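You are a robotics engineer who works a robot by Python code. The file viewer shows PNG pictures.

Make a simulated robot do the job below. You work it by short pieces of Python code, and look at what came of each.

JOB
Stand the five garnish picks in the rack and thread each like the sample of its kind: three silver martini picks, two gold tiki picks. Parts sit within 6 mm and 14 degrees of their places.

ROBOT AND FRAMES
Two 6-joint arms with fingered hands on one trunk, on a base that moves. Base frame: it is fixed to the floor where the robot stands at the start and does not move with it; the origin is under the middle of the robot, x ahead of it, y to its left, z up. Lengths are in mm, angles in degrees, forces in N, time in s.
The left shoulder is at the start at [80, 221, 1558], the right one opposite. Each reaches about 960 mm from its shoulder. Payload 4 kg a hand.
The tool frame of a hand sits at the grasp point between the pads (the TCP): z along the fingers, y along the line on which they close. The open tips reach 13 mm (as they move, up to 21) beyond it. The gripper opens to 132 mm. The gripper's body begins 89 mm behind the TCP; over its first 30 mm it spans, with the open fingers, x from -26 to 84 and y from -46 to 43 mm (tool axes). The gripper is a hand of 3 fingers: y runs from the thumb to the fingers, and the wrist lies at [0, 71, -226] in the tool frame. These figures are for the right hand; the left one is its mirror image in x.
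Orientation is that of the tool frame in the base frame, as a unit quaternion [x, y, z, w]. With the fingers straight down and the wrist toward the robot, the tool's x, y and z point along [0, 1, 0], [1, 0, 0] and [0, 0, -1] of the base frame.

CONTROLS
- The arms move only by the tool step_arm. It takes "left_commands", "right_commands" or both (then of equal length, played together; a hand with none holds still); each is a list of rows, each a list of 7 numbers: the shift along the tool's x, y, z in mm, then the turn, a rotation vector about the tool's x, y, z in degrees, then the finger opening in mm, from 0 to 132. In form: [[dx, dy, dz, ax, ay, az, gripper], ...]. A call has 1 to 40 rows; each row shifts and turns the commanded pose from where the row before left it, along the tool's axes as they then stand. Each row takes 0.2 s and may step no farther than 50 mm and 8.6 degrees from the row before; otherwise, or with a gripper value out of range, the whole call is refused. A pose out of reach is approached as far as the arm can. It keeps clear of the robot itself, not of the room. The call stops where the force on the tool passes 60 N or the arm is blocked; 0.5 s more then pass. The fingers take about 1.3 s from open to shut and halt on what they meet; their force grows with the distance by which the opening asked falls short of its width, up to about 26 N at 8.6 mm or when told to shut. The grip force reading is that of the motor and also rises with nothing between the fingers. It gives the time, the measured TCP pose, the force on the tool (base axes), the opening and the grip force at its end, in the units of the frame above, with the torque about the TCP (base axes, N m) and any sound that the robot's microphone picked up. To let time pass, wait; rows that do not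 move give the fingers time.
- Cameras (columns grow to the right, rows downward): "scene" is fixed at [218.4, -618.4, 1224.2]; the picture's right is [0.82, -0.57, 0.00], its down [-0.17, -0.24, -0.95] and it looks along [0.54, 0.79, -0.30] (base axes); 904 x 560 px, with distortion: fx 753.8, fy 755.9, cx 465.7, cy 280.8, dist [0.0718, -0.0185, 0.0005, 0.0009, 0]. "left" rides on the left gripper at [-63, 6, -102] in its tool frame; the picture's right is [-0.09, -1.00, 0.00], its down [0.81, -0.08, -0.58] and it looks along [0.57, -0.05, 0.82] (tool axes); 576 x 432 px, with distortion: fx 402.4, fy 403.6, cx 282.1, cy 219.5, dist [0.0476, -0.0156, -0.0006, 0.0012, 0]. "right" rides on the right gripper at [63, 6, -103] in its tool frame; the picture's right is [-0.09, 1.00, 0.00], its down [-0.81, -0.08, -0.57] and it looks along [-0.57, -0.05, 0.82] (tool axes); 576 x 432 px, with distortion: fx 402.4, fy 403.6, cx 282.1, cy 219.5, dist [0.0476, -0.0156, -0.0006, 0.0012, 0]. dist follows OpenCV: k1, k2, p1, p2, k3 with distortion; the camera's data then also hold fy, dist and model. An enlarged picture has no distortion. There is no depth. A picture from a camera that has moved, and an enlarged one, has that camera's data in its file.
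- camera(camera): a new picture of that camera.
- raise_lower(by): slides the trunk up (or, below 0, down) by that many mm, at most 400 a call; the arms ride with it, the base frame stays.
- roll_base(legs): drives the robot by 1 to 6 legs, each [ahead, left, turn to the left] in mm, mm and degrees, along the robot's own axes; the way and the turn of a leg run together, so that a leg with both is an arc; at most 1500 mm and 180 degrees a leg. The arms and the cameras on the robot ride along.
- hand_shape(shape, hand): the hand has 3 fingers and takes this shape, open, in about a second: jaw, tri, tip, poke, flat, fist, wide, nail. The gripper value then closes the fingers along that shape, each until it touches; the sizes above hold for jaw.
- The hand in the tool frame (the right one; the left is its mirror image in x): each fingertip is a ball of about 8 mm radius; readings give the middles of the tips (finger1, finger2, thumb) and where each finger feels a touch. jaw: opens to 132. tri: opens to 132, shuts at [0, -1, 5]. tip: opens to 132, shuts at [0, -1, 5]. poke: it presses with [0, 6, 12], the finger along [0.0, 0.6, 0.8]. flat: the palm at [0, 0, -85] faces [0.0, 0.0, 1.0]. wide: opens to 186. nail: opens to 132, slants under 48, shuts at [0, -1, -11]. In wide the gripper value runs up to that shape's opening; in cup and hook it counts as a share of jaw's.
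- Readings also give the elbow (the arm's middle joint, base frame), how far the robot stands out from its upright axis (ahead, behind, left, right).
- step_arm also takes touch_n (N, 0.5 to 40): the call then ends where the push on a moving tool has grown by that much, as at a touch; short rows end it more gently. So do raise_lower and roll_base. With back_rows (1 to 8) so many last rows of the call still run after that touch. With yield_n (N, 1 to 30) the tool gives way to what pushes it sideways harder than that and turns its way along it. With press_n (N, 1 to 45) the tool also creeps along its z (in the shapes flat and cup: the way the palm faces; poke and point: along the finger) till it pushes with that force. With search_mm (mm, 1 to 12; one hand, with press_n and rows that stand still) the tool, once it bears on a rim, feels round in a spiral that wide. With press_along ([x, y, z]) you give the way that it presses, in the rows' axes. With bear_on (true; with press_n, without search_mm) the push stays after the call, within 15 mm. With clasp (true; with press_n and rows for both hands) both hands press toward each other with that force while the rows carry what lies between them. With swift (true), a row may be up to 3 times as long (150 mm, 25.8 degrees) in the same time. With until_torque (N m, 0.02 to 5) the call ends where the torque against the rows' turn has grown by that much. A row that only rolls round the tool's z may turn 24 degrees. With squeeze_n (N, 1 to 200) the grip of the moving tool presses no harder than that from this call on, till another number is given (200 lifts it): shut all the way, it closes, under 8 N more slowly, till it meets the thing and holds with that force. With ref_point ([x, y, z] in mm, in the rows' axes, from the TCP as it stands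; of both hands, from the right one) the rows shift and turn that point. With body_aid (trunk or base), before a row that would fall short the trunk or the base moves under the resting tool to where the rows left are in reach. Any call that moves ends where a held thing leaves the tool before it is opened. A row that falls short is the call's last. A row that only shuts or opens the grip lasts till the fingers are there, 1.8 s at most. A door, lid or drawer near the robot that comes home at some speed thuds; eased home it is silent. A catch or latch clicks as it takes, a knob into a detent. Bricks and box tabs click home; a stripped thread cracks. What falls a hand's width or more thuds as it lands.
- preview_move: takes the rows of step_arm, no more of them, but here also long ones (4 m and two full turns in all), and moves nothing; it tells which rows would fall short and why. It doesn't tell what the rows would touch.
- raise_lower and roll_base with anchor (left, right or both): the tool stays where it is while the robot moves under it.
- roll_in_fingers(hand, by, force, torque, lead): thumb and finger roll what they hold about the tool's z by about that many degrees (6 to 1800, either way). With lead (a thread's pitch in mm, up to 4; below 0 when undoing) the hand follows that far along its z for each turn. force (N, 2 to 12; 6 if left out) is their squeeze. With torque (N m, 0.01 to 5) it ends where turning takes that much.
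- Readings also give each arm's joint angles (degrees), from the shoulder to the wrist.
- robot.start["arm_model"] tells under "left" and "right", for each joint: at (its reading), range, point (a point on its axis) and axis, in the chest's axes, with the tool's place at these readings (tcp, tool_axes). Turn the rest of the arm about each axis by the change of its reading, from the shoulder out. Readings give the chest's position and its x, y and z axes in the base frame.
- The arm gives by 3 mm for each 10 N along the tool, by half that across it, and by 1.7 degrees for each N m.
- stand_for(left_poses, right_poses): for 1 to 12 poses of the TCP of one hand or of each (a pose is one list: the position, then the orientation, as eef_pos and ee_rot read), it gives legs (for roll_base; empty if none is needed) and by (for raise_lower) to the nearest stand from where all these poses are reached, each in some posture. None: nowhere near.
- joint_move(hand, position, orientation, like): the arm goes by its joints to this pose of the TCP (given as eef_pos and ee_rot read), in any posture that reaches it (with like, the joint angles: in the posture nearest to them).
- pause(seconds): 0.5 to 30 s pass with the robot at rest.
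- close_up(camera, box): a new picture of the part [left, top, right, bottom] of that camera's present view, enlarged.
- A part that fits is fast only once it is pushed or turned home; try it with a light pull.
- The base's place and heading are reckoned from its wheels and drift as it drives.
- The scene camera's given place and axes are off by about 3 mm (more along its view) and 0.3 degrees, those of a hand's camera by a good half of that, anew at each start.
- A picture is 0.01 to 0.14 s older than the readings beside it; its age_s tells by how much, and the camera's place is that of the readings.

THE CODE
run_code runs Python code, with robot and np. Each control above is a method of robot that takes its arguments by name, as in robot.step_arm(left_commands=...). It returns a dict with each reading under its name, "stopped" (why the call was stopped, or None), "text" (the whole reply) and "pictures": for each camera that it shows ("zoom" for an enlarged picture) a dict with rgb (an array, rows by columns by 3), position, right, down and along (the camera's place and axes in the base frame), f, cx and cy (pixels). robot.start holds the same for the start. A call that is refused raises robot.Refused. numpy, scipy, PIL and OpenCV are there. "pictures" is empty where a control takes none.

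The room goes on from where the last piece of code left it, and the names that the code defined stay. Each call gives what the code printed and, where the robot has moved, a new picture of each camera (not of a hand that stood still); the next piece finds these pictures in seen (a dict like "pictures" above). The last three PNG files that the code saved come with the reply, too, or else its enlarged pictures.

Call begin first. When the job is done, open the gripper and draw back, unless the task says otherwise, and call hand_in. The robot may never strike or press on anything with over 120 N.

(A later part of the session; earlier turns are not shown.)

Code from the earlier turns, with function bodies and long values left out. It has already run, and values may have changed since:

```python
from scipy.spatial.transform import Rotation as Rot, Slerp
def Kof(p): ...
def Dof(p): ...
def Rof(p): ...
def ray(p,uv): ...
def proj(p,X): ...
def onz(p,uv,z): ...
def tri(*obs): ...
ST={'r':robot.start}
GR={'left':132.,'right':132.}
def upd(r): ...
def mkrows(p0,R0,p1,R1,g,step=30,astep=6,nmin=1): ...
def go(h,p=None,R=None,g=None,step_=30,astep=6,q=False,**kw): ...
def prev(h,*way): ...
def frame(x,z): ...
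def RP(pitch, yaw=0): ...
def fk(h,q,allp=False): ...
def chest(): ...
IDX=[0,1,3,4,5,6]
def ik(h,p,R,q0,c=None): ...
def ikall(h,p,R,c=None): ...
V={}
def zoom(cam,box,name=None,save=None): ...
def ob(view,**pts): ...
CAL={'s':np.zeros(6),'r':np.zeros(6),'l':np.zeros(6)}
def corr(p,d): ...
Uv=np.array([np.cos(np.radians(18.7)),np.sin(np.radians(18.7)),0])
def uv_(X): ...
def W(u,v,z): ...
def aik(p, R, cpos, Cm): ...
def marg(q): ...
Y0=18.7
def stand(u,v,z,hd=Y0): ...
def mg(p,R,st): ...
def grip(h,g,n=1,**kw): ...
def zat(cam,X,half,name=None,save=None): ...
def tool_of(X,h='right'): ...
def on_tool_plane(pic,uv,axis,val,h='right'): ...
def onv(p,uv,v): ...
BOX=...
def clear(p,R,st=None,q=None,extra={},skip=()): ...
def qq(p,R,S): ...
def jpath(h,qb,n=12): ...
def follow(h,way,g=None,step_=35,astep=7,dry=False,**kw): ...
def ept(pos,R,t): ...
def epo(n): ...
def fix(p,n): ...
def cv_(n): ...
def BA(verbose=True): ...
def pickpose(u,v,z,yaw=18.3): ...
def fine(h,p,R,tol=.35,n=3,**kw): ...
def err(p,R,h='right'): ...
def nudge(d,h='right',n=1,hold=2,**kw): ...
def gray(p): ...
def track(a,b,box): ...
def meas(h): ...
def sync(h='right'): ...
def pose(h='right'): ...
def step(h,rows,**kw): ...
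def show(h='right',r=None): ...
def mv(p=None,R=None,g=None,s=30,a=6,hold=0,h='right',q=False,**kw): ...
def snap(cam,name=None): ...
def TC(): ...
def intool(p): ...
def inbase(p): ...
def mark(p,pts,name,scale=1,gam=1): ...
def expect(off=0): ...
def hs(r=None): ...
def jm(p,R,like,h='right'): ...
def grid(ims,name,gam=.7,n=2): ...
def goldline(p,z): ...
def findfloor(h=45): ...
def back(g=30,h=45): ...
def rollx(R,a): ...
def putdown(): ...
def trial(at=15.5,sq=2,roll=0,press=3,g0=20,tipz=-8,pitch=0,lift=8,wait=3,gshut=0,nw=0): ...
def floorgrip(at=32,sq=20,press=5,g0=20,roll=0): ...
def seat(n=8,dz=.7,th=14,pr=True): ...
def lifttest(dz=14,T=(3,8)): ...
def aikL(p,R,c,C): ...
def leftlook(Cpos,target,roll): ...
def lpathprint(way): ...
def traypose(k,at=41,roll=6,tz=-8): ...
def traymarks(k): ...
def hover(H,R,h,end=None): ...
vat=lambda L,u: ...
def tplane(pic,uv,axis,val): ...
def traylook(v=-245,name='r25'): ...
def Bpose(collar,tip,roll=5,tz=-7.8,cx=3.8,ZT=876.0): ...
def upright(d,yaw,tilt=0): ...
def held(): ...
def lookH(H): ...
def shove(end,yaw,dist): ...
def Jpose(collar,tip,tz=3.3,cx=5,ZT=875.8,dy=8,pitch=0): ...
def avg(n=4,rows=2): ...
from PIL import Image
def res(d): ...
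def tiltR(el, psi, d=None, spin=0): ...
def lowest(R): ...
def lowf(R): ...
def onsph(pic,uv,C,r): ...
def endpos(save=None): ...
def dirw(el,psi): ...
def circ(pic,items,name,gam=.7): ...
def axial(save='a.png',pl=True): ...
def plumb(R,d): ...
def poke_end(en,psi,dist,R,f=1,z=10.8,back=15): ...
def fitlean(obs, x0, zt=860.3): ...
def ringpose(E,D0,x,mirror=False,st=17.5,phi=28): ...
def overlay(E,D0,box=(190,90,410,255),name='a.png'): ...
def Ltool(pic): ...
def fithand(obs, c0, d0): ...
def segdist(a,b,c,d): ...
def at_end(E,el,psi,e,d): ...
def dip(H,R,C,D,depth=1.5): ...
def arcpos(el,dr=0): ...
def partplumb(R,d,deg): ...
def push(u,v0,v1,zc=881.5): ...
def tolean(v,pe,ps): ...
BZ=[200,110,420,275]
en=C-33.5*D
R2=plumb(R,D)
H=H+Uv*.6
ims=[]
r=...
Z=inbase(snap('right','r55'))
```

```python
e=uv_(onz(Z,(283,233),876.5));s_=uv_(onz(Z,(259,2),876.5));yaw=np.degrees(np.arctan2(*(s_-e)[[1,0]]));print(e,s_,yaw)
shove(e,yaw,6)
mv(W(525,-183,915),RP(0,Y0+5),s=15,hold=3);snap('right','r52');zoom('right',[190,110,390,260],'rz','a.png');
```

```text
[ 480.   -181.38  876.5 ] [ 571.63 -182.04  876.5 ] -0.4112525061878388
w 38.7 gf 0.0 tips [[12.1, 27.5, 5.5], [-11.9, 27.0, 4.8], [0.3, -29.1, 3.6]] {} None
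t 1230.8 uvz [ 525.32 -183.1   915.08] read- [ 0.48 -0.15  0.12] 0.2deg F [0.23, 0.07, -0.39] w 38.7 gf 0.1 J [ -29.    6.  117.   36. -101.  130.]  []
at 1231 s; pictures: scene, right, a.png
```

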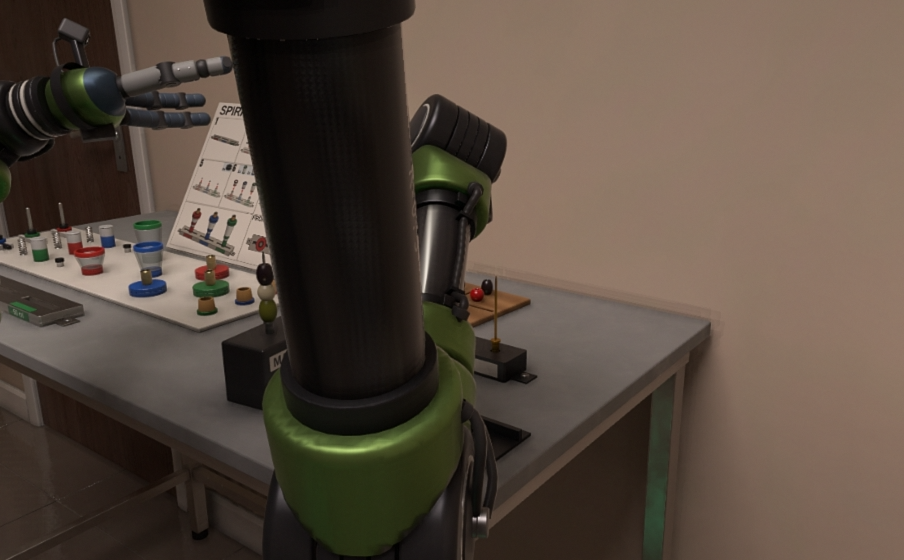

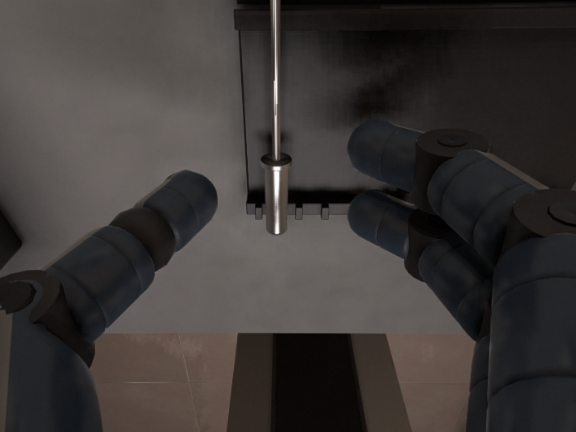

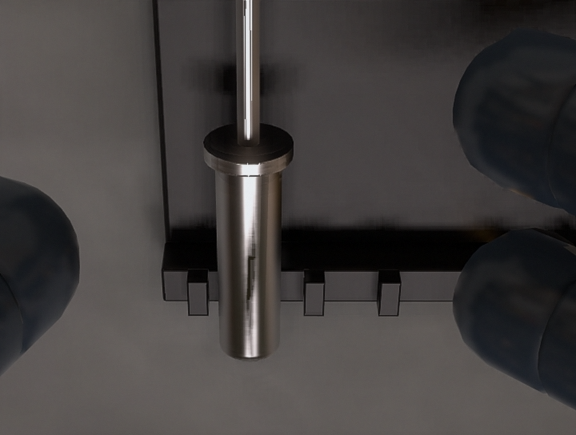

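```python
Z=inbase(V['r52']);Z2=inbase(V['rz']);c=uv_(onz(Z2,(248,143),876.5));e=uv_(onz(Z2,(249,345),876.5));s_=uv_(onz(Z,(275,2),876.5));print(e,c,s_,np.linalg.norm(c-e))
upd(robot.hand_shape(shape='nail',hand='right'));GR['right']=132
grip('right',16,5)
p,R=Bpose(c[:2],s_[:2],roll=3,cx=4.3);print(uv_(p),uv_(p+R@[-12,16,-11]))
mv(p+[0,0,16],R,s=10,a=3,hold=3,q=True);a=zoom('right',[170,110,450,320])['rgb']
r=mv(p,R,s=2,hold=2,touch_n=1.8);hs()
z=zoom('right',[170,110,450,320],'rz');T=intool(z);pw,Rw=pose()
b=circ(T,[(t,8) for t in ST['r']['right_fingertips']]+[(Rw.T@(W(*X)-pw),r_) for X,r_ in ((e,4.75),(c,6))],None,gam=1);grid([a,b],'a.png')
```

```text
[ 485.94 -180.49  876.5 ] [ 519.45 -180.76  876.5 ] [ 572.29 -181.09  876.5 ] 33.513960195488295
w 16.5 gf 0.1 tips [[11.8, 16.4, -11.3], [-12.5, 16.1, -10.7], [0.1, -16.6, -11.8]] {} None
[ 515.28 -181.87  868.17] [ 506.22 -200.2   878.32]
t 1238.6 uvz [ 515.35 -181.8   868.17] read- [0.41 0.37 0.03] 0.2deg F [0.19, -0.44, -0.36] w 16.5 gf 0.1 J [-28.   2. 113.  40. -96. 121.]  []
w 16.5 gf 0.1 tips [[11.8, 16.4, -11.3], [-12.5, 16.1, -10.7], [0.1, -16.6, -11.8]] touch None F [0.19, -0.44, -0.36]
at 1239 s; pictures: scene, right, a.png
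```

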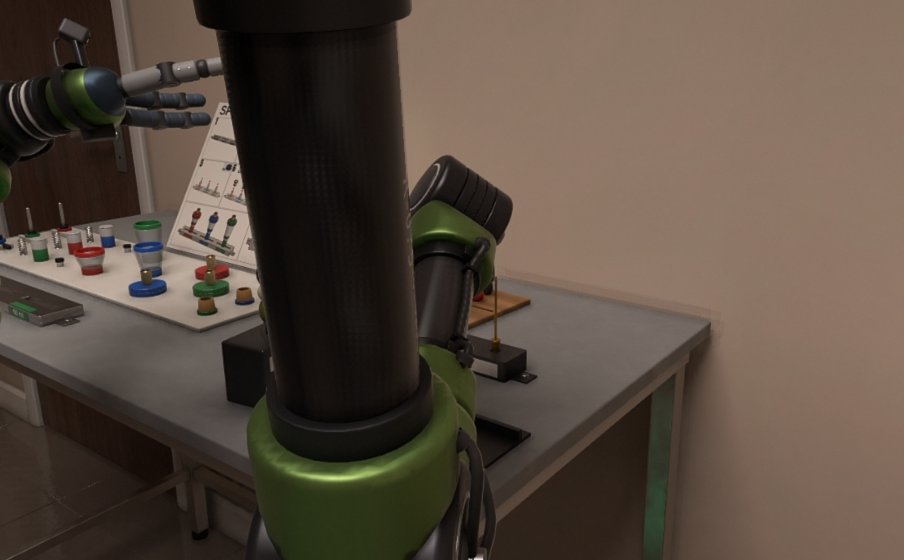

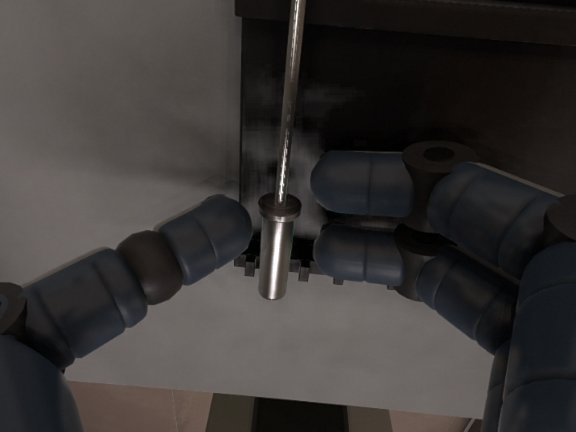

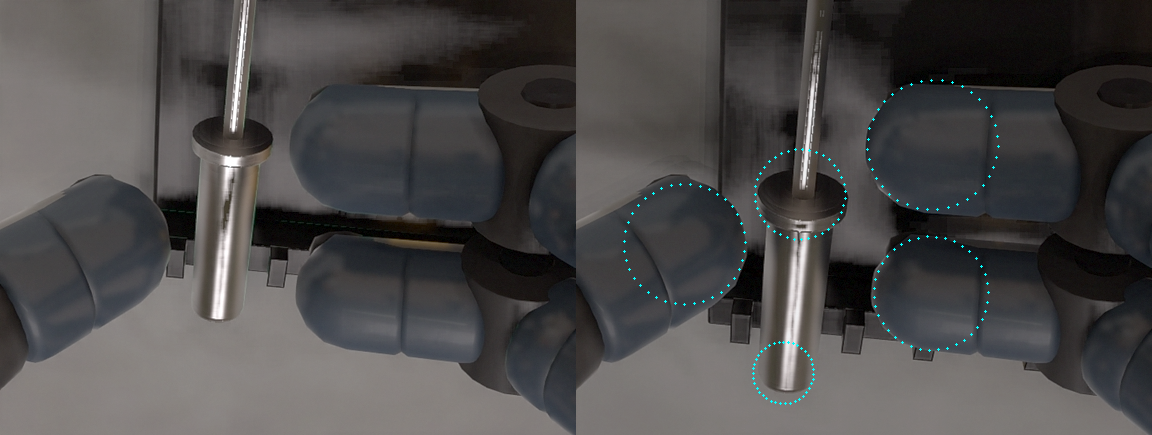

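```python
r=step('right',[[0,0,0,0,0,0,0]]*6,squeeze_n=20);hs()
a=zoom('right',[170,110,450,320])['rgb']
ok=seat();print(ok)
if ok: print(lifttest(dz=6,T=(2,)))
grid([a,zoom('right',[170,110,450,320],'rz')['rgb']],'a.png');show()
```

```text
w 2.5 gf 20.3 tips [[12.0, 9.3, -11.7], [-11.7, 8.8, -10.8], [-0.3, -7.2, -13.7]] touch [[12.4, 2.7, -7.6], [-9.1, 3.3, -7.2], [0.3, -3.3, -9.2]] F [0.11, -0.22, 1.69] 
True
w 2.0 gf 20.1 tips [[12.0, 7.8, -11.5], [-11.7, 8.8, -10.8], [-0.3, -7.2, -13.7]] touch [[13.0, 2.6, -6.9], [-9.3, 3.3, -5.7], [1.0, -3.1, -9.3]] F None 
w 1.6 gf 20.0 tips [[12.0, 7.8, -11.5], [-11.7, 8.8, -10.8], [-0.3, -7.2, -13.7]] touch [[14.0, 2.9, -6.3], [-8.6, 3.7, -4.8], [0.8, -3.0, -8.4]] F [-0.06, 0.1, -0.23] 
True
t 1243.3 uvz [ 515.42 -181.86  874.09] read- [ 0.49 -0.37 -0.39] 0.1deg F [-0.06, 0.1, -0.23] w 1.6 gf 20.0 J [-28.   2. 114.  40. -96. 122.]  []
at 1243 s; pictures: scene, right, a.png
```

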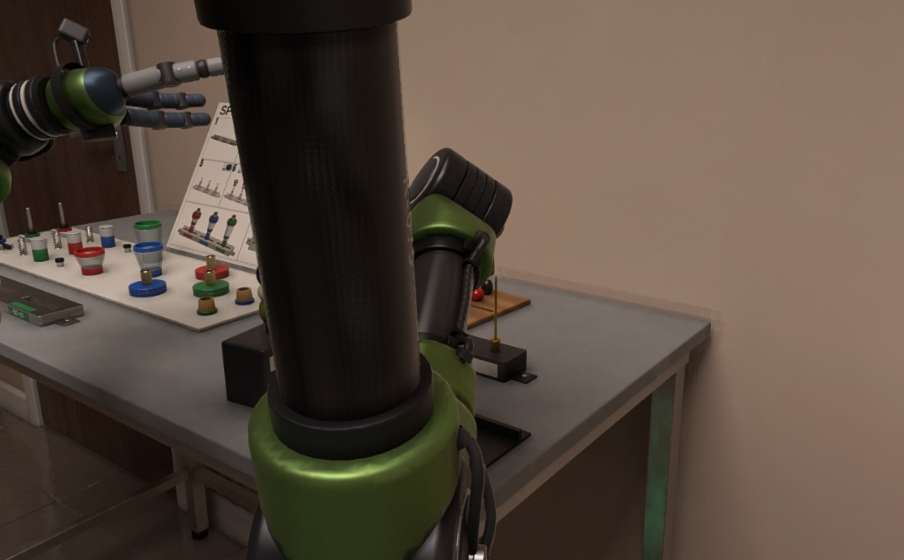

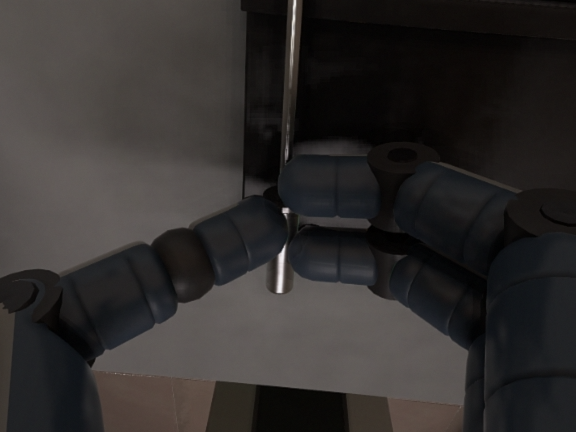

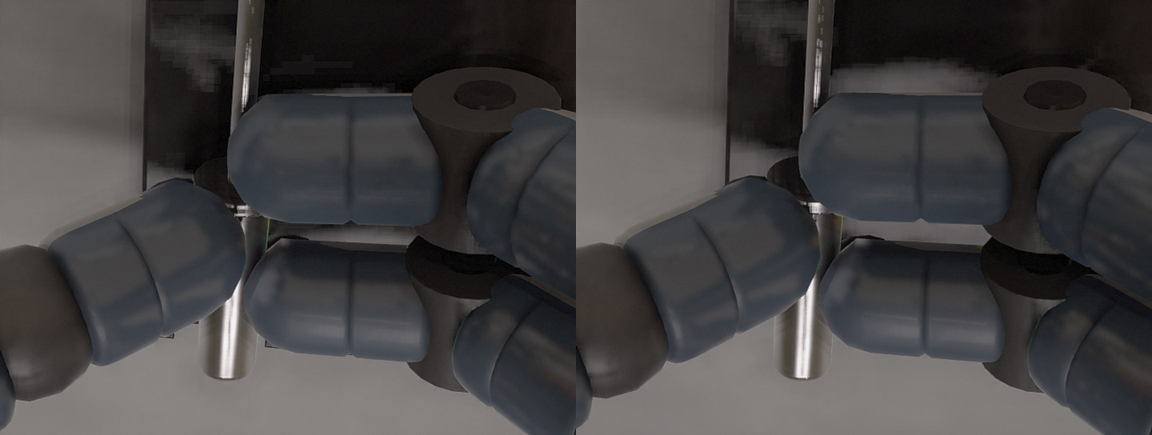

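```python
ok=tolean(-155,(279,288),(295,2));print(ok)
if ok:
    upd(robot.hand_shape(shape='jaw',hand='right'));GR['right']=132
    grip('right',40,4)
    mv(W(626,-155,905),RP(0,Y0),s=8,hold=3)
snap('right','rf');zoom('right',[200,70,360,190],'rz','a.png');zat('left',W(670,-158,890),70,'l50','b.png');
```

```text
[-31.24  -4.08  -4.8 ] [ 0.99  0.14 -0.03]
[ 515. -182.  883.] [-28.   3. 114.  40. -98. 122.] (5, 'tray', 1)
[ 592. -168.  891.] [-28.  11. 106.  32. -92. 123.] (14, 'tray', 1)
[ 650. -155.  894.] [-29.  13. 103.  27. -84. 110.] (14, 'pick4', 13)
[ 650. -155.  878.] [-30.  10. 103.  26. -78. 107.] (8, 'pick4', 13)
t 1248.3 uvz [ 650.33 -154.89  877.55] read- [ 0.96 -0.11 -0.05] 0.1deg F [-0.2, 0.1, -0.5] w 0.4 gf 20.4 J [-30.  10. 104.  25. -78. 108.]  []
w 0.4 gf 20.4 tips [[12.0, 7.8, -11.5], [-11.7, 8.8, -10.8], [0.6, -7.6, -12.1]] touch [[13.6, 2.1, -5.8], [-6.9, 2.5, -4.2], [-0.6, -3.0, -8.7]] F None 
t 1249.7 uvz [ 650.4  -155.05  873.93] read- [ 0.44 -0.95 -0.73] 0.1deg F [0.05, -0.02, -0.26] w 1.7 gf 14.2 J [-30.   9. 103.  26. -78. 107.]  []
t 1255.5 uvz [ 629.89 -154.77  919.72] read- [-0.77  0.42  1.18] 0.3deg F [0.1, -0.7, 0.8] w 24.0 gf 0.1 J [-26.  20.  99.  35. -96. 128.]  []
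True
w 39.1 gf 0.1 tips [[11.6, 26.9, 4.5], [-11.3, 28.2, 5.1], [-0.3, -28.9, 4.7]] {} None
t 1260.1 uvz [ 625.89 -155.12  904.67] read- [-0.63 -0.67 -1.87] 0.4deg F [0.08, 0.01, -0.19] w 39.9 gf 0.1 J [-26.  19.  98.  35. -94. 127.]  []
at 1260 s; pictures: scene, right, a.png, b.png
```

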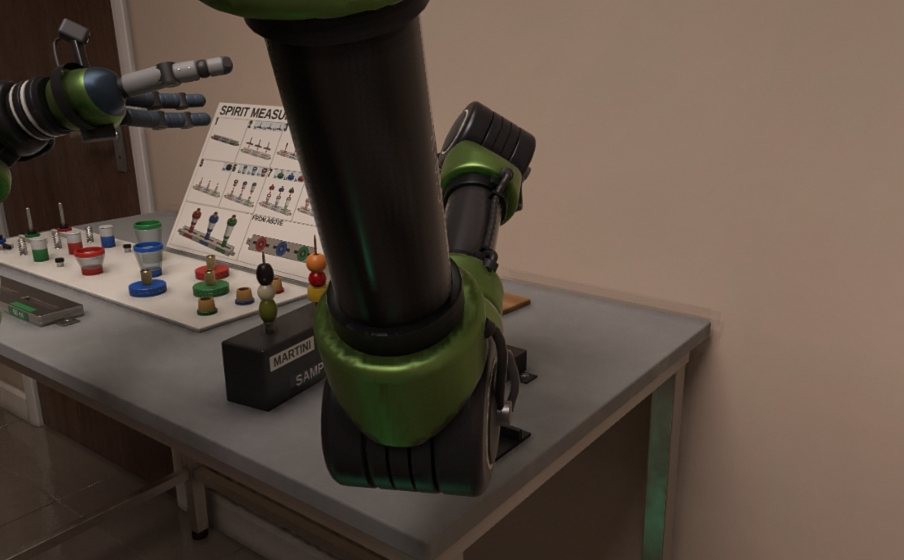

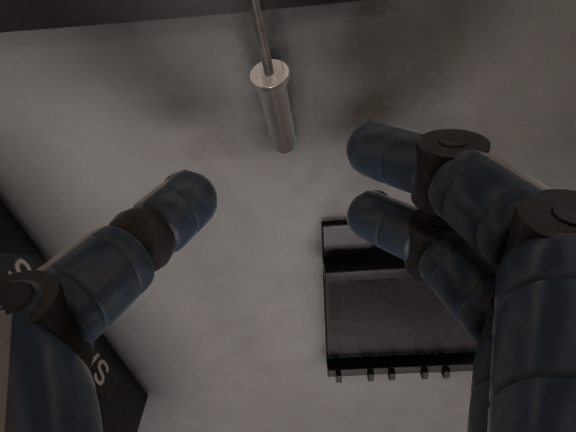

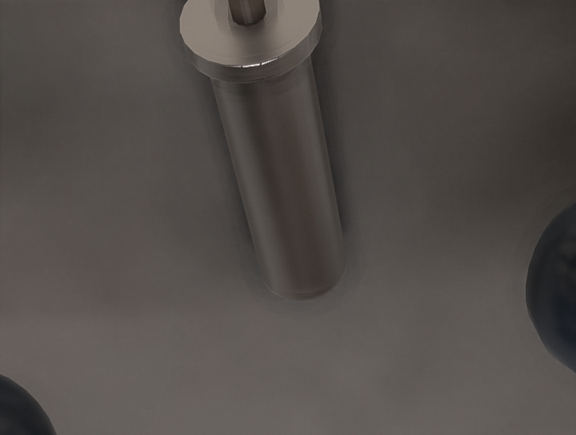

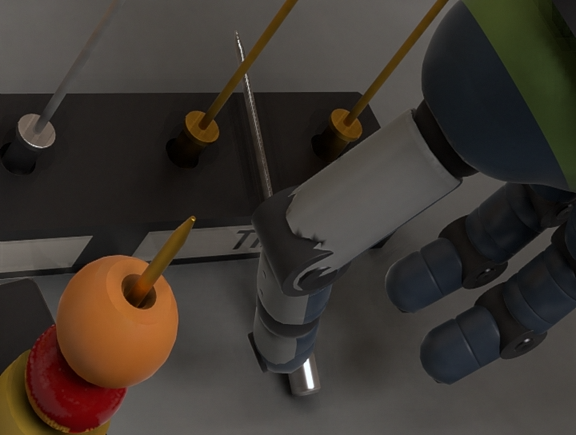

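```python
Z=inbase(V['rf']);Z2=inbase(V['rz']);L=corr(V['l50'],CAL['l'])
E,D0,x=fitlean([(Z2,(303,270),1.2),(Z2,(248,17),33.5),(L,(237,31),111.5)],[620,-148,0,25])
R=RP(x[3]-26,Y0+x[2]-1.5);p=E+17.8*D0-R@np.array([0,0,4.7]);print(uv_(p),clear(p,R,skip=('table','rack')),uv_(p+R@[63,6,-103]))
grip('right',18,3)
mv(p+[0,0,22],R,s=6,a=3,hold=1,q=True,touch_n=2.5);zat('left',W(695,-155,975),60,'l53','b.png')
r=mv(p,R,s=2,hold=2,touch_n=2);hs();overlay(E,D0);zat('left',W(695,-155,975),60,'l53','c.png');
```

```text
fit [ 625.5  -155.97    4.36   27.56] res 1.1
[ 641.11 -154.77  876.89] (-6, 'pick4', 13) [ 701.5  -157.76  981.57]
w 18.2 gf 0.1 tips [[12.3, 17.3, 5.3], [-12.0, 17.2, 5.0], [0.0, -17.8, 3.8]] {} None
t 1265.6 uvz [ 640.85 -154.82  876.89] read- [-1.43 -0.28  0.01] 0.3deg F [-0.11, -0.44, -0.17] w 18.2 gf 0.1 J [-26.  19.  92.  35. -91. 121.]  []
w 18.2 gf 0.1 tips [[12.3, 17.3, 5.3], [-12.0, 17.2, 5.0], [0.0, -17.8, 3.8]] touch None F [-0.11, -0.44, -0.17]
at 1266 s; pictures: scene, right, b.png, a.png, c.png
```

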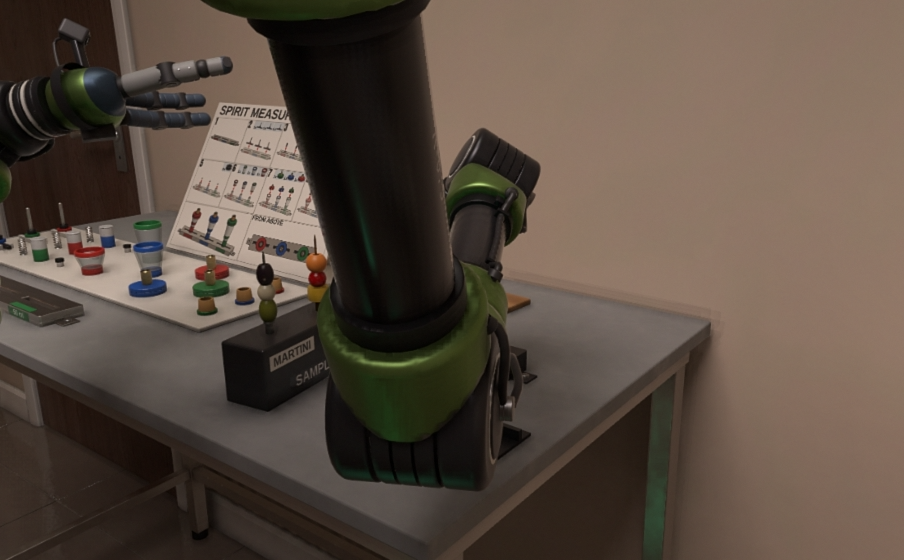

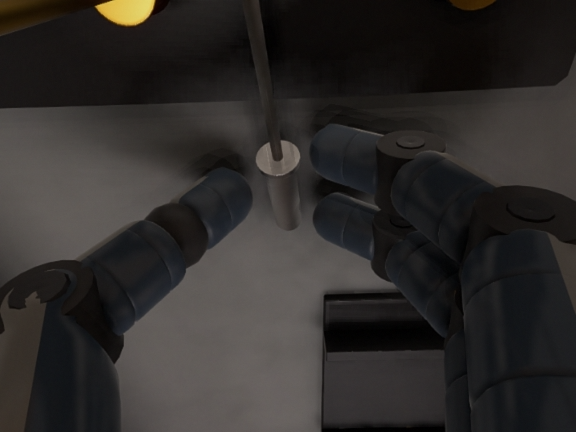

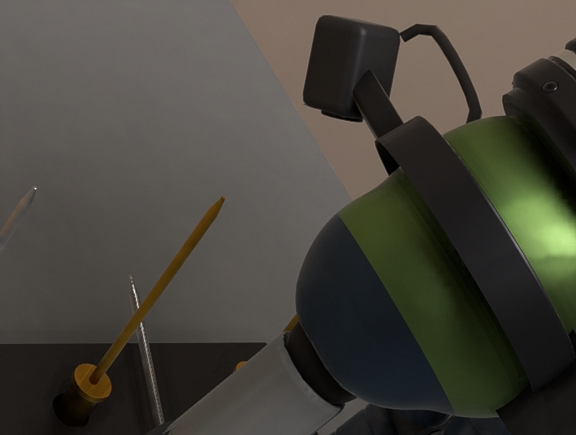

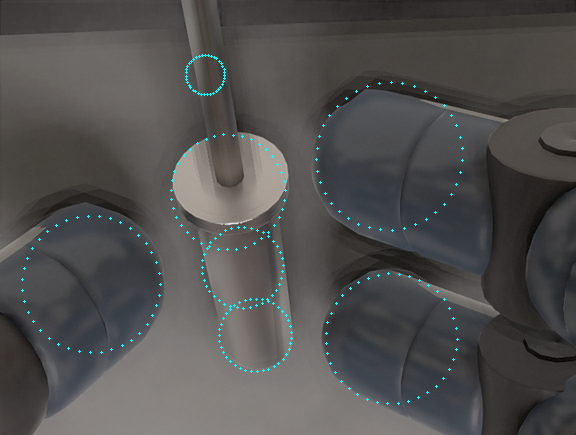

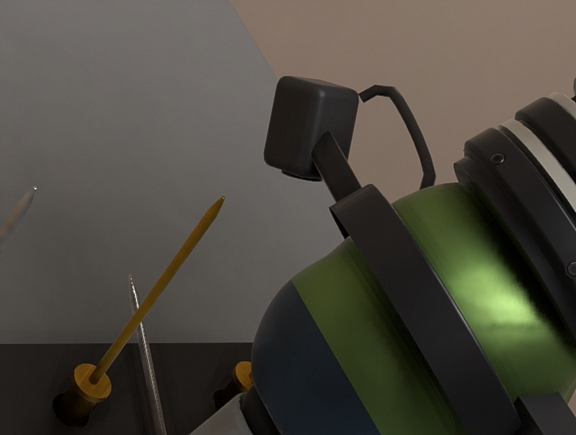

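```python
P,R=pose();G=P+R@[0,0,4.7];R=RP(x[3]-28,Y0+x[2]-1.5);G=G+R@[.8,0,.6]
mv(G-R@[0,0,4.7],R,s=1,a=1,hold=3,touch_n=2,q=True);hs();a=zoom('right',(190,90,410,255))['rgb']
BZ=[170,60,450,270];ims=[a]
step('right',[[0,0,0,0,0,0,8.5]]*3,squeeze_n=3);hs()
step('right',[[0,0,0,0,0,0,5]]*2);hs();ims.append(zoom('right',BZ)['rgb'])
nudge([0,0,5],n=2,hold=1);hs();ims.append(zoom('right',BZ)['rgb'])
if ST['r'].get('right_touch'):
    nudge([0,0,6],n=2,hold=1);hs();ims.append(zoom('right',BZ)['rgb'])
grid(ims,'a.png')
```

```text
w 18.2 gf 0.1 tips [[12.3, 17.3, 5.3], [-12.0, 17.2, 5.0], [0.0, -17.8, 3.8]] touch None F [-0.11, -0.09, -0.06] 
w 7.5 gf 0.6 tips [[11.8, 12.1, 5.0], [-12.8, 12.3, 5.0], [-0.4, -11.0, 3.5]] touch [[12.8, 6.1, 1.1], [-11.1, 5.7, 8.1], [1.3, -3.2, 4.7]] F [-0.06, -0.07, 0.1] 
w 8.3 gf 3.3 tips [[11.8, 12.1, 5.0], [-12.8, 12.3, 5.0], [0.3, -10.6, 3.0]] touch [[13.1, 6.0, 0.9], [-10.2, 4.9, 7.1], [1.0, -3.4, 4.5]] F [0.08, -0.07, 0.71] 
w 8.2 gf 3.0 tips [[11.8, 12.1, 5.0], [-12.8, 12.3, 5.0], [-0.4, -10.7, 3.2]] touch [[11.2, 6.6, -0.1], [-9.8, 5.1, 6.3], [0.8, -2.5, 4.0]] F None 
w 8.2 gf 2.6 tips [[11.8, 12.1, 5.0], [-12.8, 12.3, 5.0], [-0.4, -10.7, 3.2]] touch [[11.8, 6.4, -0.5], [-9.7, 5.4, 6.8], [0.3, -3.4, 3.8]] F None
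at 1272 s; pictures: scene, right, a.png
```

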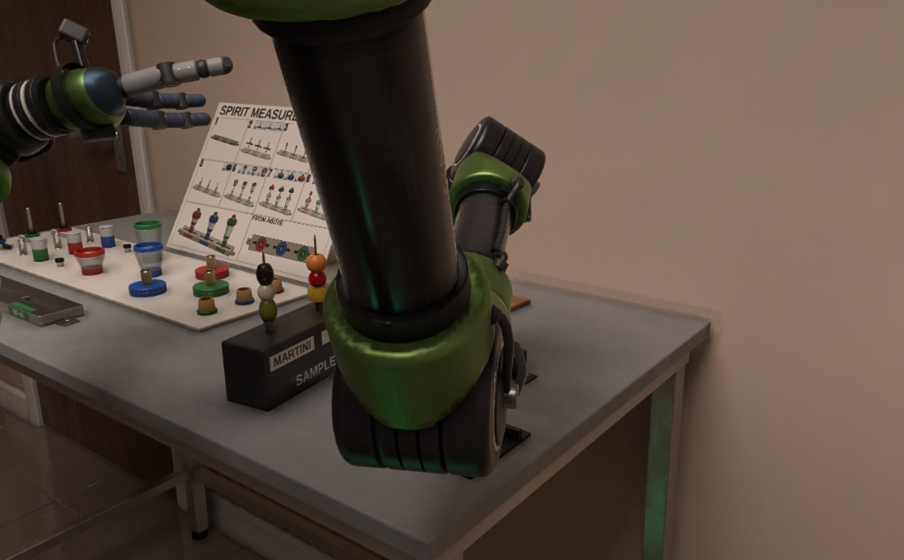

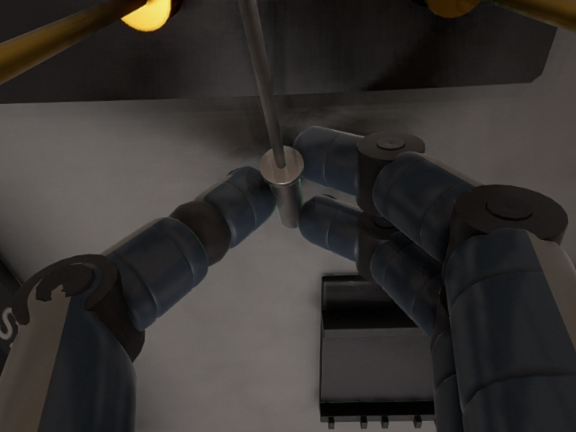

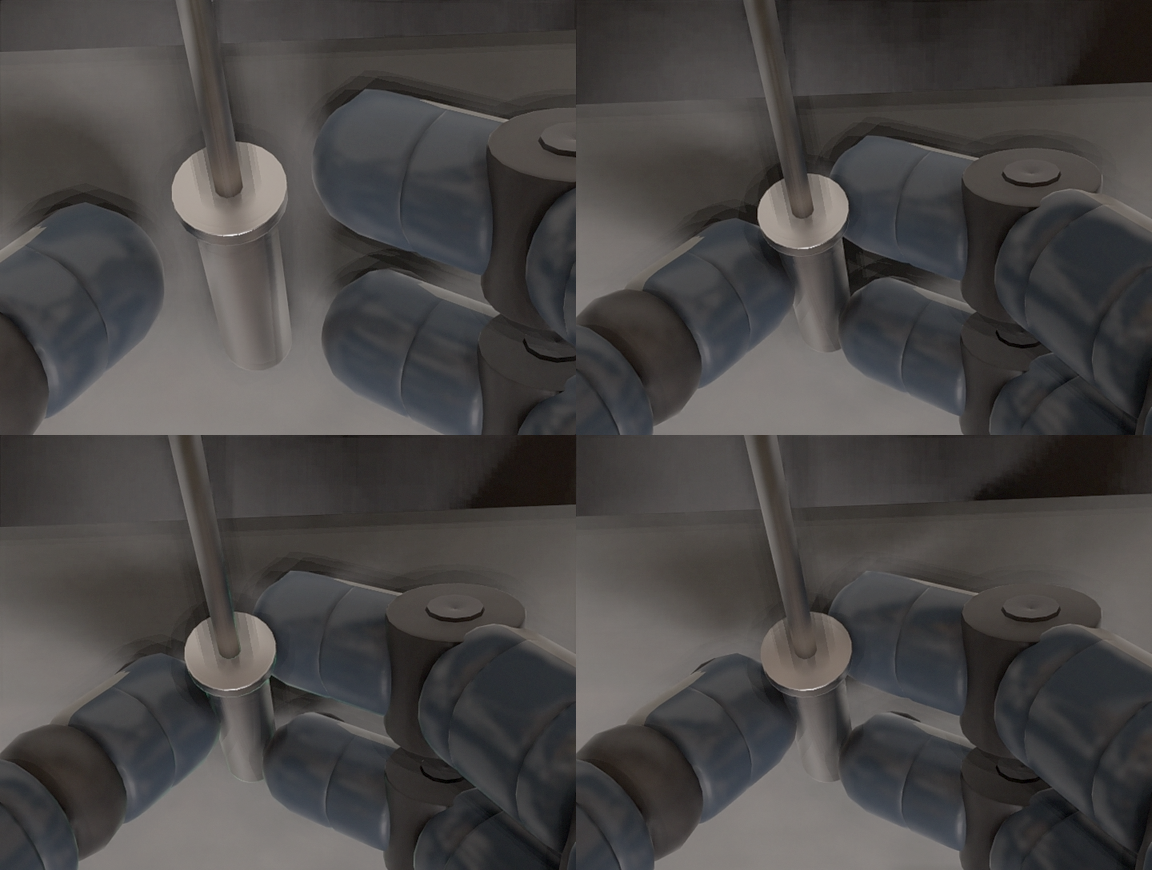

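```python
ims=[]
for i in range(2):
    step('right',[[0,0,0,0,0,0,5]]*4,squeeze_n=8);hs();ims.append(zoom('right',BZ,'rz')['rgb'])
grid(ims,'a.png');snap('right','rf');Image.fromarray(V['rf']['rgb']).save('c.png');zat('left',W(645,-160,915),70,'l50','b.png');
```

```text
w 4.5 gf 0.0 tips [[11.6, 11.6, 5.8], [-11.6, 11.1, 5.6], [-0.5, -10.5, 3.3]] touch [[4.4, 13.2, 4.1], [-4.1, 11.3, 4.3], None] F [0.09, 0.27, -0.09] stopped in row 4 (right hand): the held thing left the tool; the commanded pose is now the measured one
w 4.7 gf 0.0 tips [[11.2, 10.8, 5.2], [-12.5, 11.2, 4.8], [0.5, -12.2, 3.0]] touch [[4.2, 11.2, 4.2], [-4.7, 12.4, 2.2], None] F [0.1, 0.01, 0.36]
at 1275 s; pictures: scene, right, a.png, c.png, b.png
```

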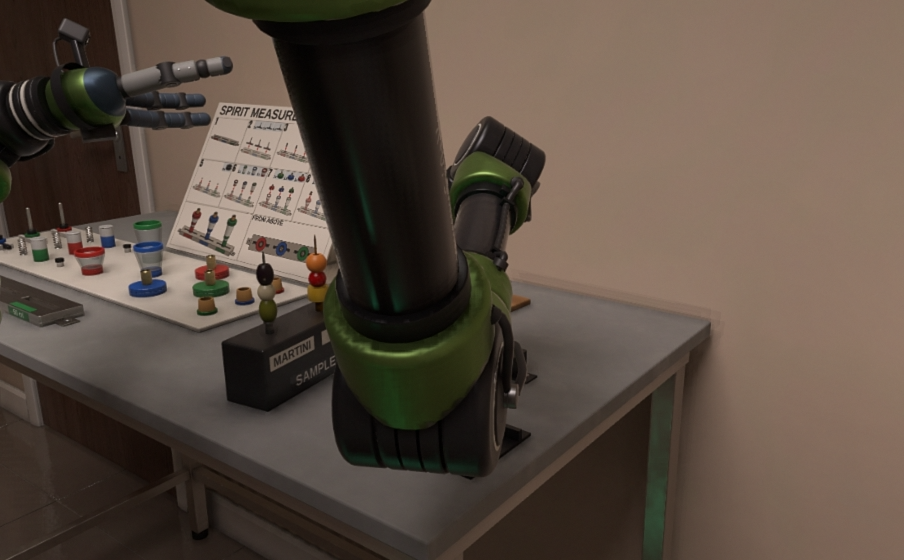

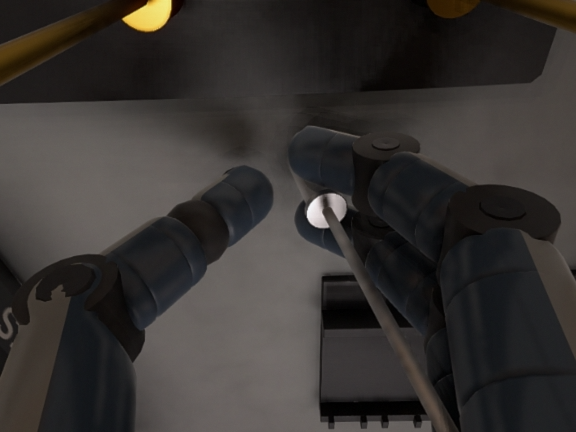

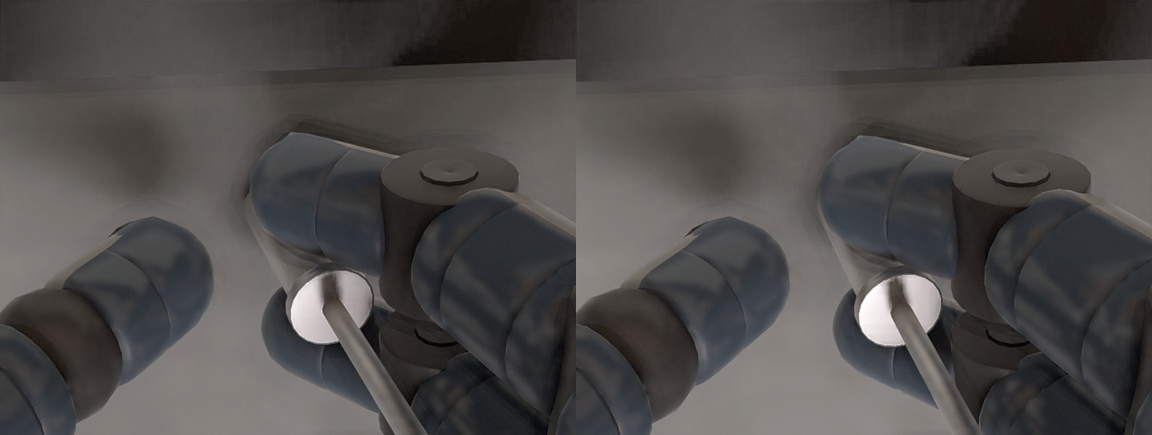

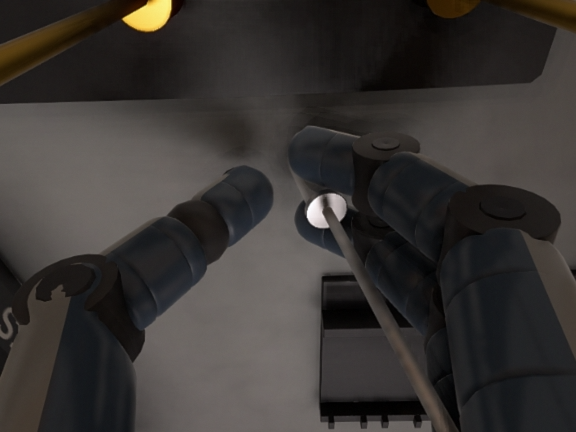

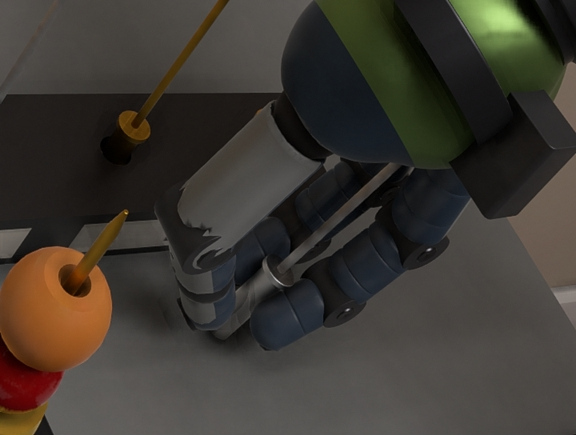

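```python
ims=[];BZ=[200,110,420,275]
nudge([0,0,3],hold=2)
step('right',[[0,0,0,0,0,0,1.5]]*4,squeeze_n=5);hs()
upd(robot.pause(seconds=2));ims.append(zoom('right',BZ)['rgb'])
nudge([0,0,9],n=3,hold=2)
upd(robot.pause(seconds=3));hs();ims.append(zoom('right',BZ,'rz')['rgb'])
grid(ims,'a.png')
HH={1:(699.8,49.9),2:(699.6,-10),3:(699.05,-69.85),4:(697.6,-130.5),5:(697.5,-191)}
for k in (1,3,4,5): BOX['pick%d'%k]=[HH[k][0]-3,HH[k][0]+3,HH[k][1]-3,HH[k][1]+3,887,984]
def scan(way,n=6,skip=()):
    S=chest();p0,R0=pose()
    for p,R_ in way:
        best=[]
        for t in np.linspace(0,1,n+1)[1:]:
            pp=p0+(p-p0)*t;RR=R0@Rot.from_rotvec(t*Rot.from_matrix(R0.T@R_).as_rotvec()).as_matrix();s=aik(pp,RR,*S)
            best.append((clear(pp,RR,S,s[0] if s else None,skip=skip),round(marg(s[0])) if s else -99))
        print(np.round(uv_(p)),min(b[0] for b in best),'margin',min(b[1] for b in best));p0,R0=p,R_
Ra=RP(0,Y0);Rb=RP(0,Y0-38)
way=[(W(641,-155,965),Ra),(W(655,-110,968),Ra),(W(658,-8,968),Ra),(W(660,-9,968),Rb),(W(705,-7,962),Rb),(W(706,-2,930),Rb)]
scan(way,10)
```

```text
w 0.2 gf 4.8 tips [[12.2, 3.8, 4.3], [-12.0, 5.5, 4.5], [-0.2, -4.2, 2.8]] touch [None, None, [0.0, 2.4, 3.3]] F [0.11, 0.08, -0.06] 
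w 0.2 gf 5.1 tips [[12.2, 3.8, 4.3], [-12.0, 5.5, 4.5], [-0.2, -4.2, 2.8]] touch None F [-0.05, 0.03, -0.31] 
[ 641. -155.  965.] (13, 'pick4', 13) margin 14
[ 655. -110.  968.] (17, 'pick4', 0) margin 14
[658.  -8. 968.] (16, 'pick3', 0) margin 19
[660.  -9. 968.] (5, 'sampT', 3) margin 1
[705.  -7. 962.] (8, 'sampT', 3) margin 1
[706.  -2. 930.] (10, 'pick3', 2) margin 4
at 1283 s; pictures: scene, right, a.png
```

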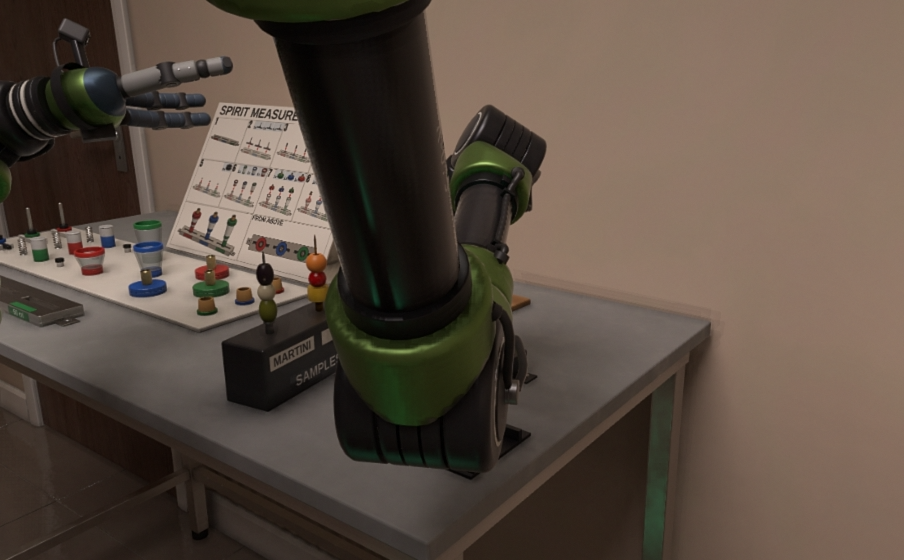

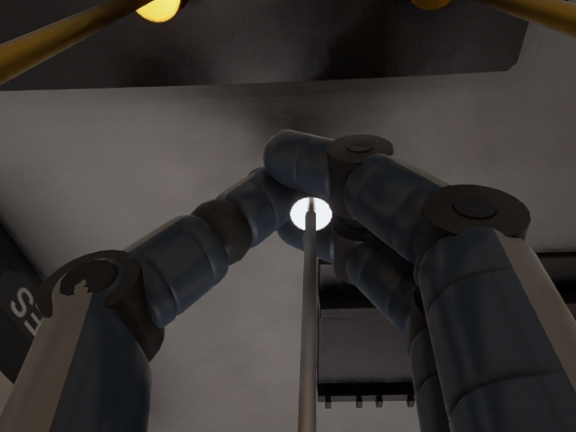

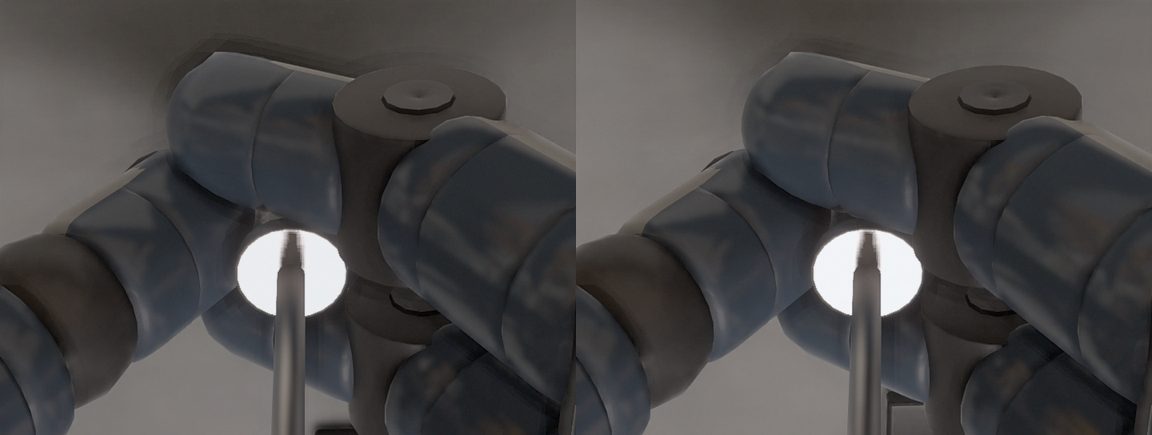

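```python
Rb=RP(0,Y0-33)
way=[(W(641,-155,965),Ra),(W(657,-110,968),Ra),(W(662,-10,968),Ra),(W(668,-9,968),Rb),(W(705,-6,962),Rb),(W(705,-2,932),Rb)]
scan(way,10)
follow('right',way[:3],step_=6,astep=1.5);a=zoom('right',BZ)['rgb']
follow('right',way[3:5],step_=4,astep=2,touch_n=2.5);b=snap('right','r56');Image.fromarray(b['rgb']).save('c.png')
if not ST['r']['stopped']: follow('right',way[5:],step_=4,astep=2,touch_n=2.5);nudge([0,0,0])
grid([a,zoom('right',BZ,'rz')['rgb']],'a.png');snap('right','rf');zat('left',W(699,-10,910),45,'l50','b.png');
```

```text
[ 641. -155.  965.] (13, 'pick4', 13) margin 14
[ 657. -110.  968.] (15, 'pick4', 0) margin 14
[662. -10. 968.] (13, 'pick3', 0) margin 19
[668.  -9. 968.] (15, 'sampT', 3) margin 6
[705.  -6. 962.] (14, 'pick3', 2) margin 7
[705.  -2. 932.] (8, 'pick3', 2) margin 9
t 1290.7 uvz [661.6  -10.11 968.24] read- [-0.6  -0.16  0.36] 0.1deg F [-0.8, -0.8, -0.4] w 0.2 gf 4.6 J [-37.  38.  77.  30. -88. 135.]  []
t 1296.8 uvz [705.12  -5.51 962.28] read- [0.18 0.73 0.42] 0.2deg F [-0.7, 0.1, 0.1] w 0.2 gf 5.5 J [-38.  40.  72.  12. -74. 163.]  []
t 1299.4 uvz [705.09  -1.83 932.11] read- [0.49 0.97 0.59] 0.3deg F [-0.5, 0.1, 0.1] w 0.2 gf 5.1 J [-38.  39.  69.  12. -70. 162.]  []
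at 1300 s; pictures: scene, right, c.png, a.png, b.png
```

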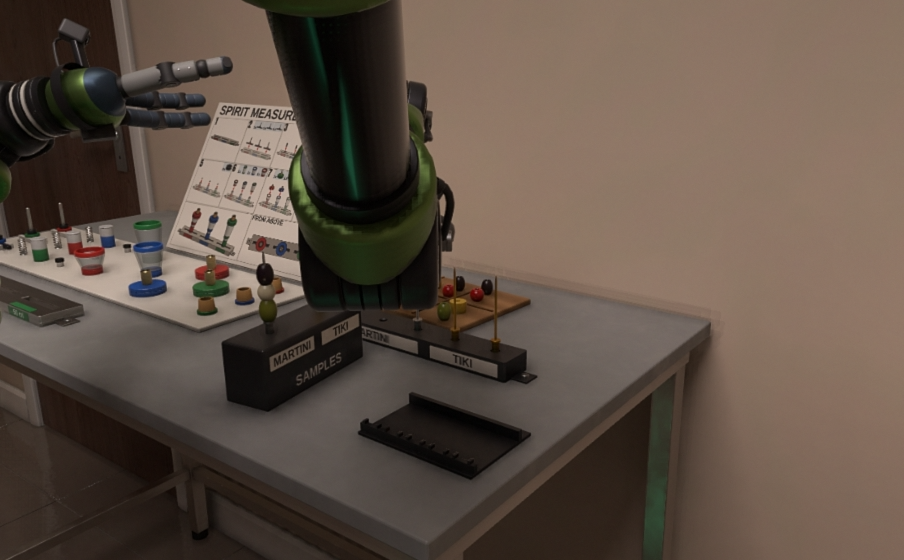

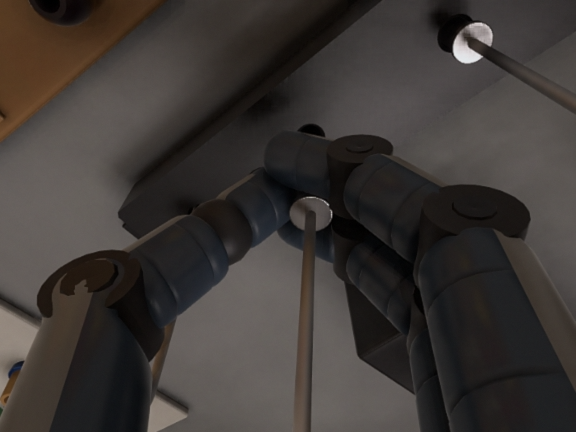

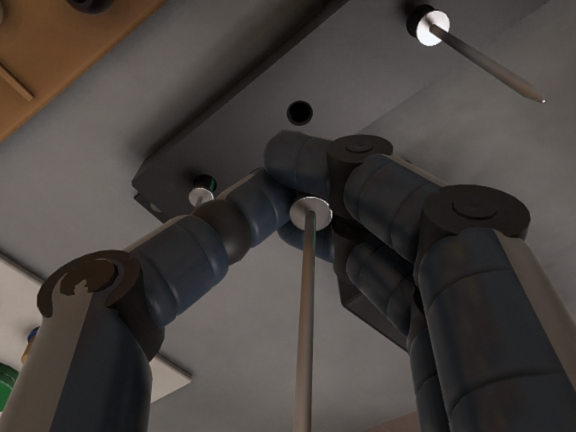

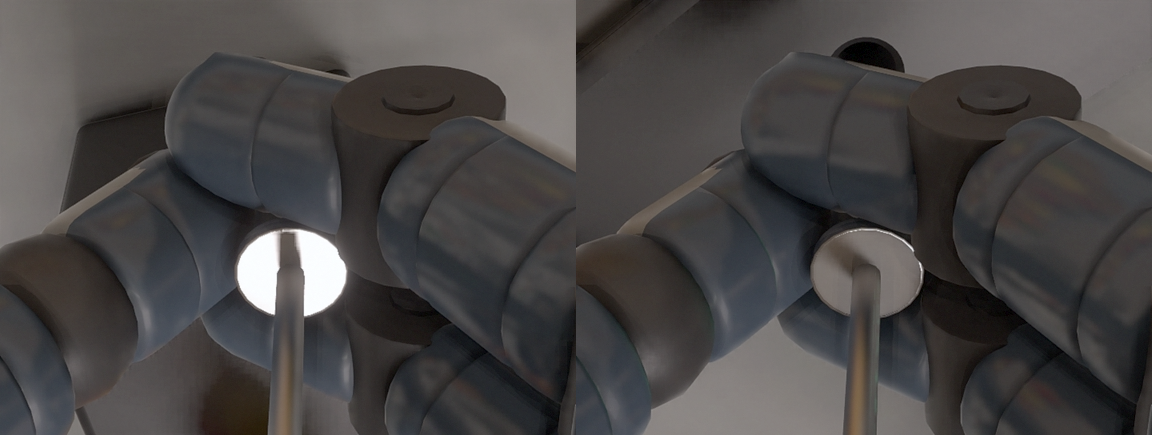

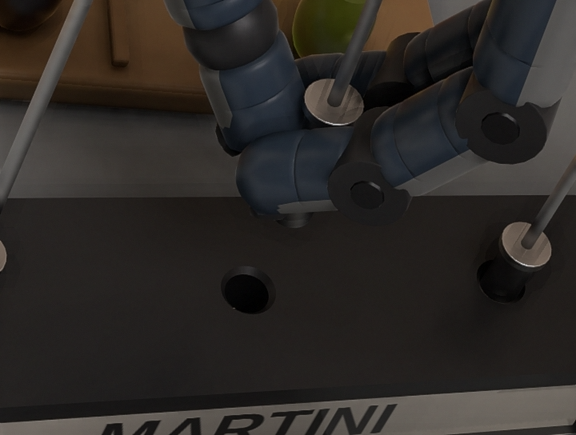

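```python
Lt=Ltool(V['l50']);T=intool(V['rz']);T2=intool(V['rf']);P,R=pose()
C,D=fithand([(Lt,(334,101),33.5,.5),(Lt,(372,2),None,.5),(Lt,(294,209),1.2,.3),(T,(291,272),33.5,1),(T2,(302,430),None,1)],[0,7,-8],[0,-.15,-1])
L=corr(V['l50'],CAL['l']);print('H2 left',uv_(onz(L,(248,289),885.4)),'right',uv_(onz(inbase(V['rz']),(292,68),885.4)))
en=C-33.5*D;R2=plumb(RP(0,Y0-40),D);H=(onz(L,(248,289),885.4)+2*onz(inbase(V['rz']),(292,68),885.4))/3;print(uv_(H));S=chest()
for dz in (4,-8):
    p=H+[0,0,dz]-R2@en;s=aik(p,R2,*S);print(np.round(s[0][IDX]),clear(p,R2,S,s[0],skip=('rack',)))
mv(H+[0,0,4]-R2@en,R2,s=2,a=1,hold=2,touch_n=2.5)
ims=[zat('left',H+[0,0,14],28,'l50')['rgb'],zoom('right',BZ,'rz')['rgb']];snap('right','rf');grid(ims,'a.png',gam=.55)
```

```text
collar [  1.67   7.76 -10.55] d [-0.02 -0.09 -1.  ] end [ 2.38 10.72 22.81] res 0.14 end uvz [701.24 -12.1  909.29] el 84.82678516747939
H2 left [699.81 -10.36 885.4 ] right [698.13 -11.01 885.4 ]
[698.69 -10.79 885.4 ]
[-38.  35.  71.   9. -63. 169.] (11, 'pick3', 2)
[-38.  35.  70.   9. -61. 169.] (11, 'pick3', 2)
t 1302.7 uvz [702.83  -3.02 913.34] read- [ 0.07 -0.42  1.26] 0.2deg F [-0.29, 0.03, -0.43] w 0.2 gf 4.8 J [-38.  35.  73.   9. -64. 169.]  []
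at 1303 s; pictures: scene, right, a.png
```

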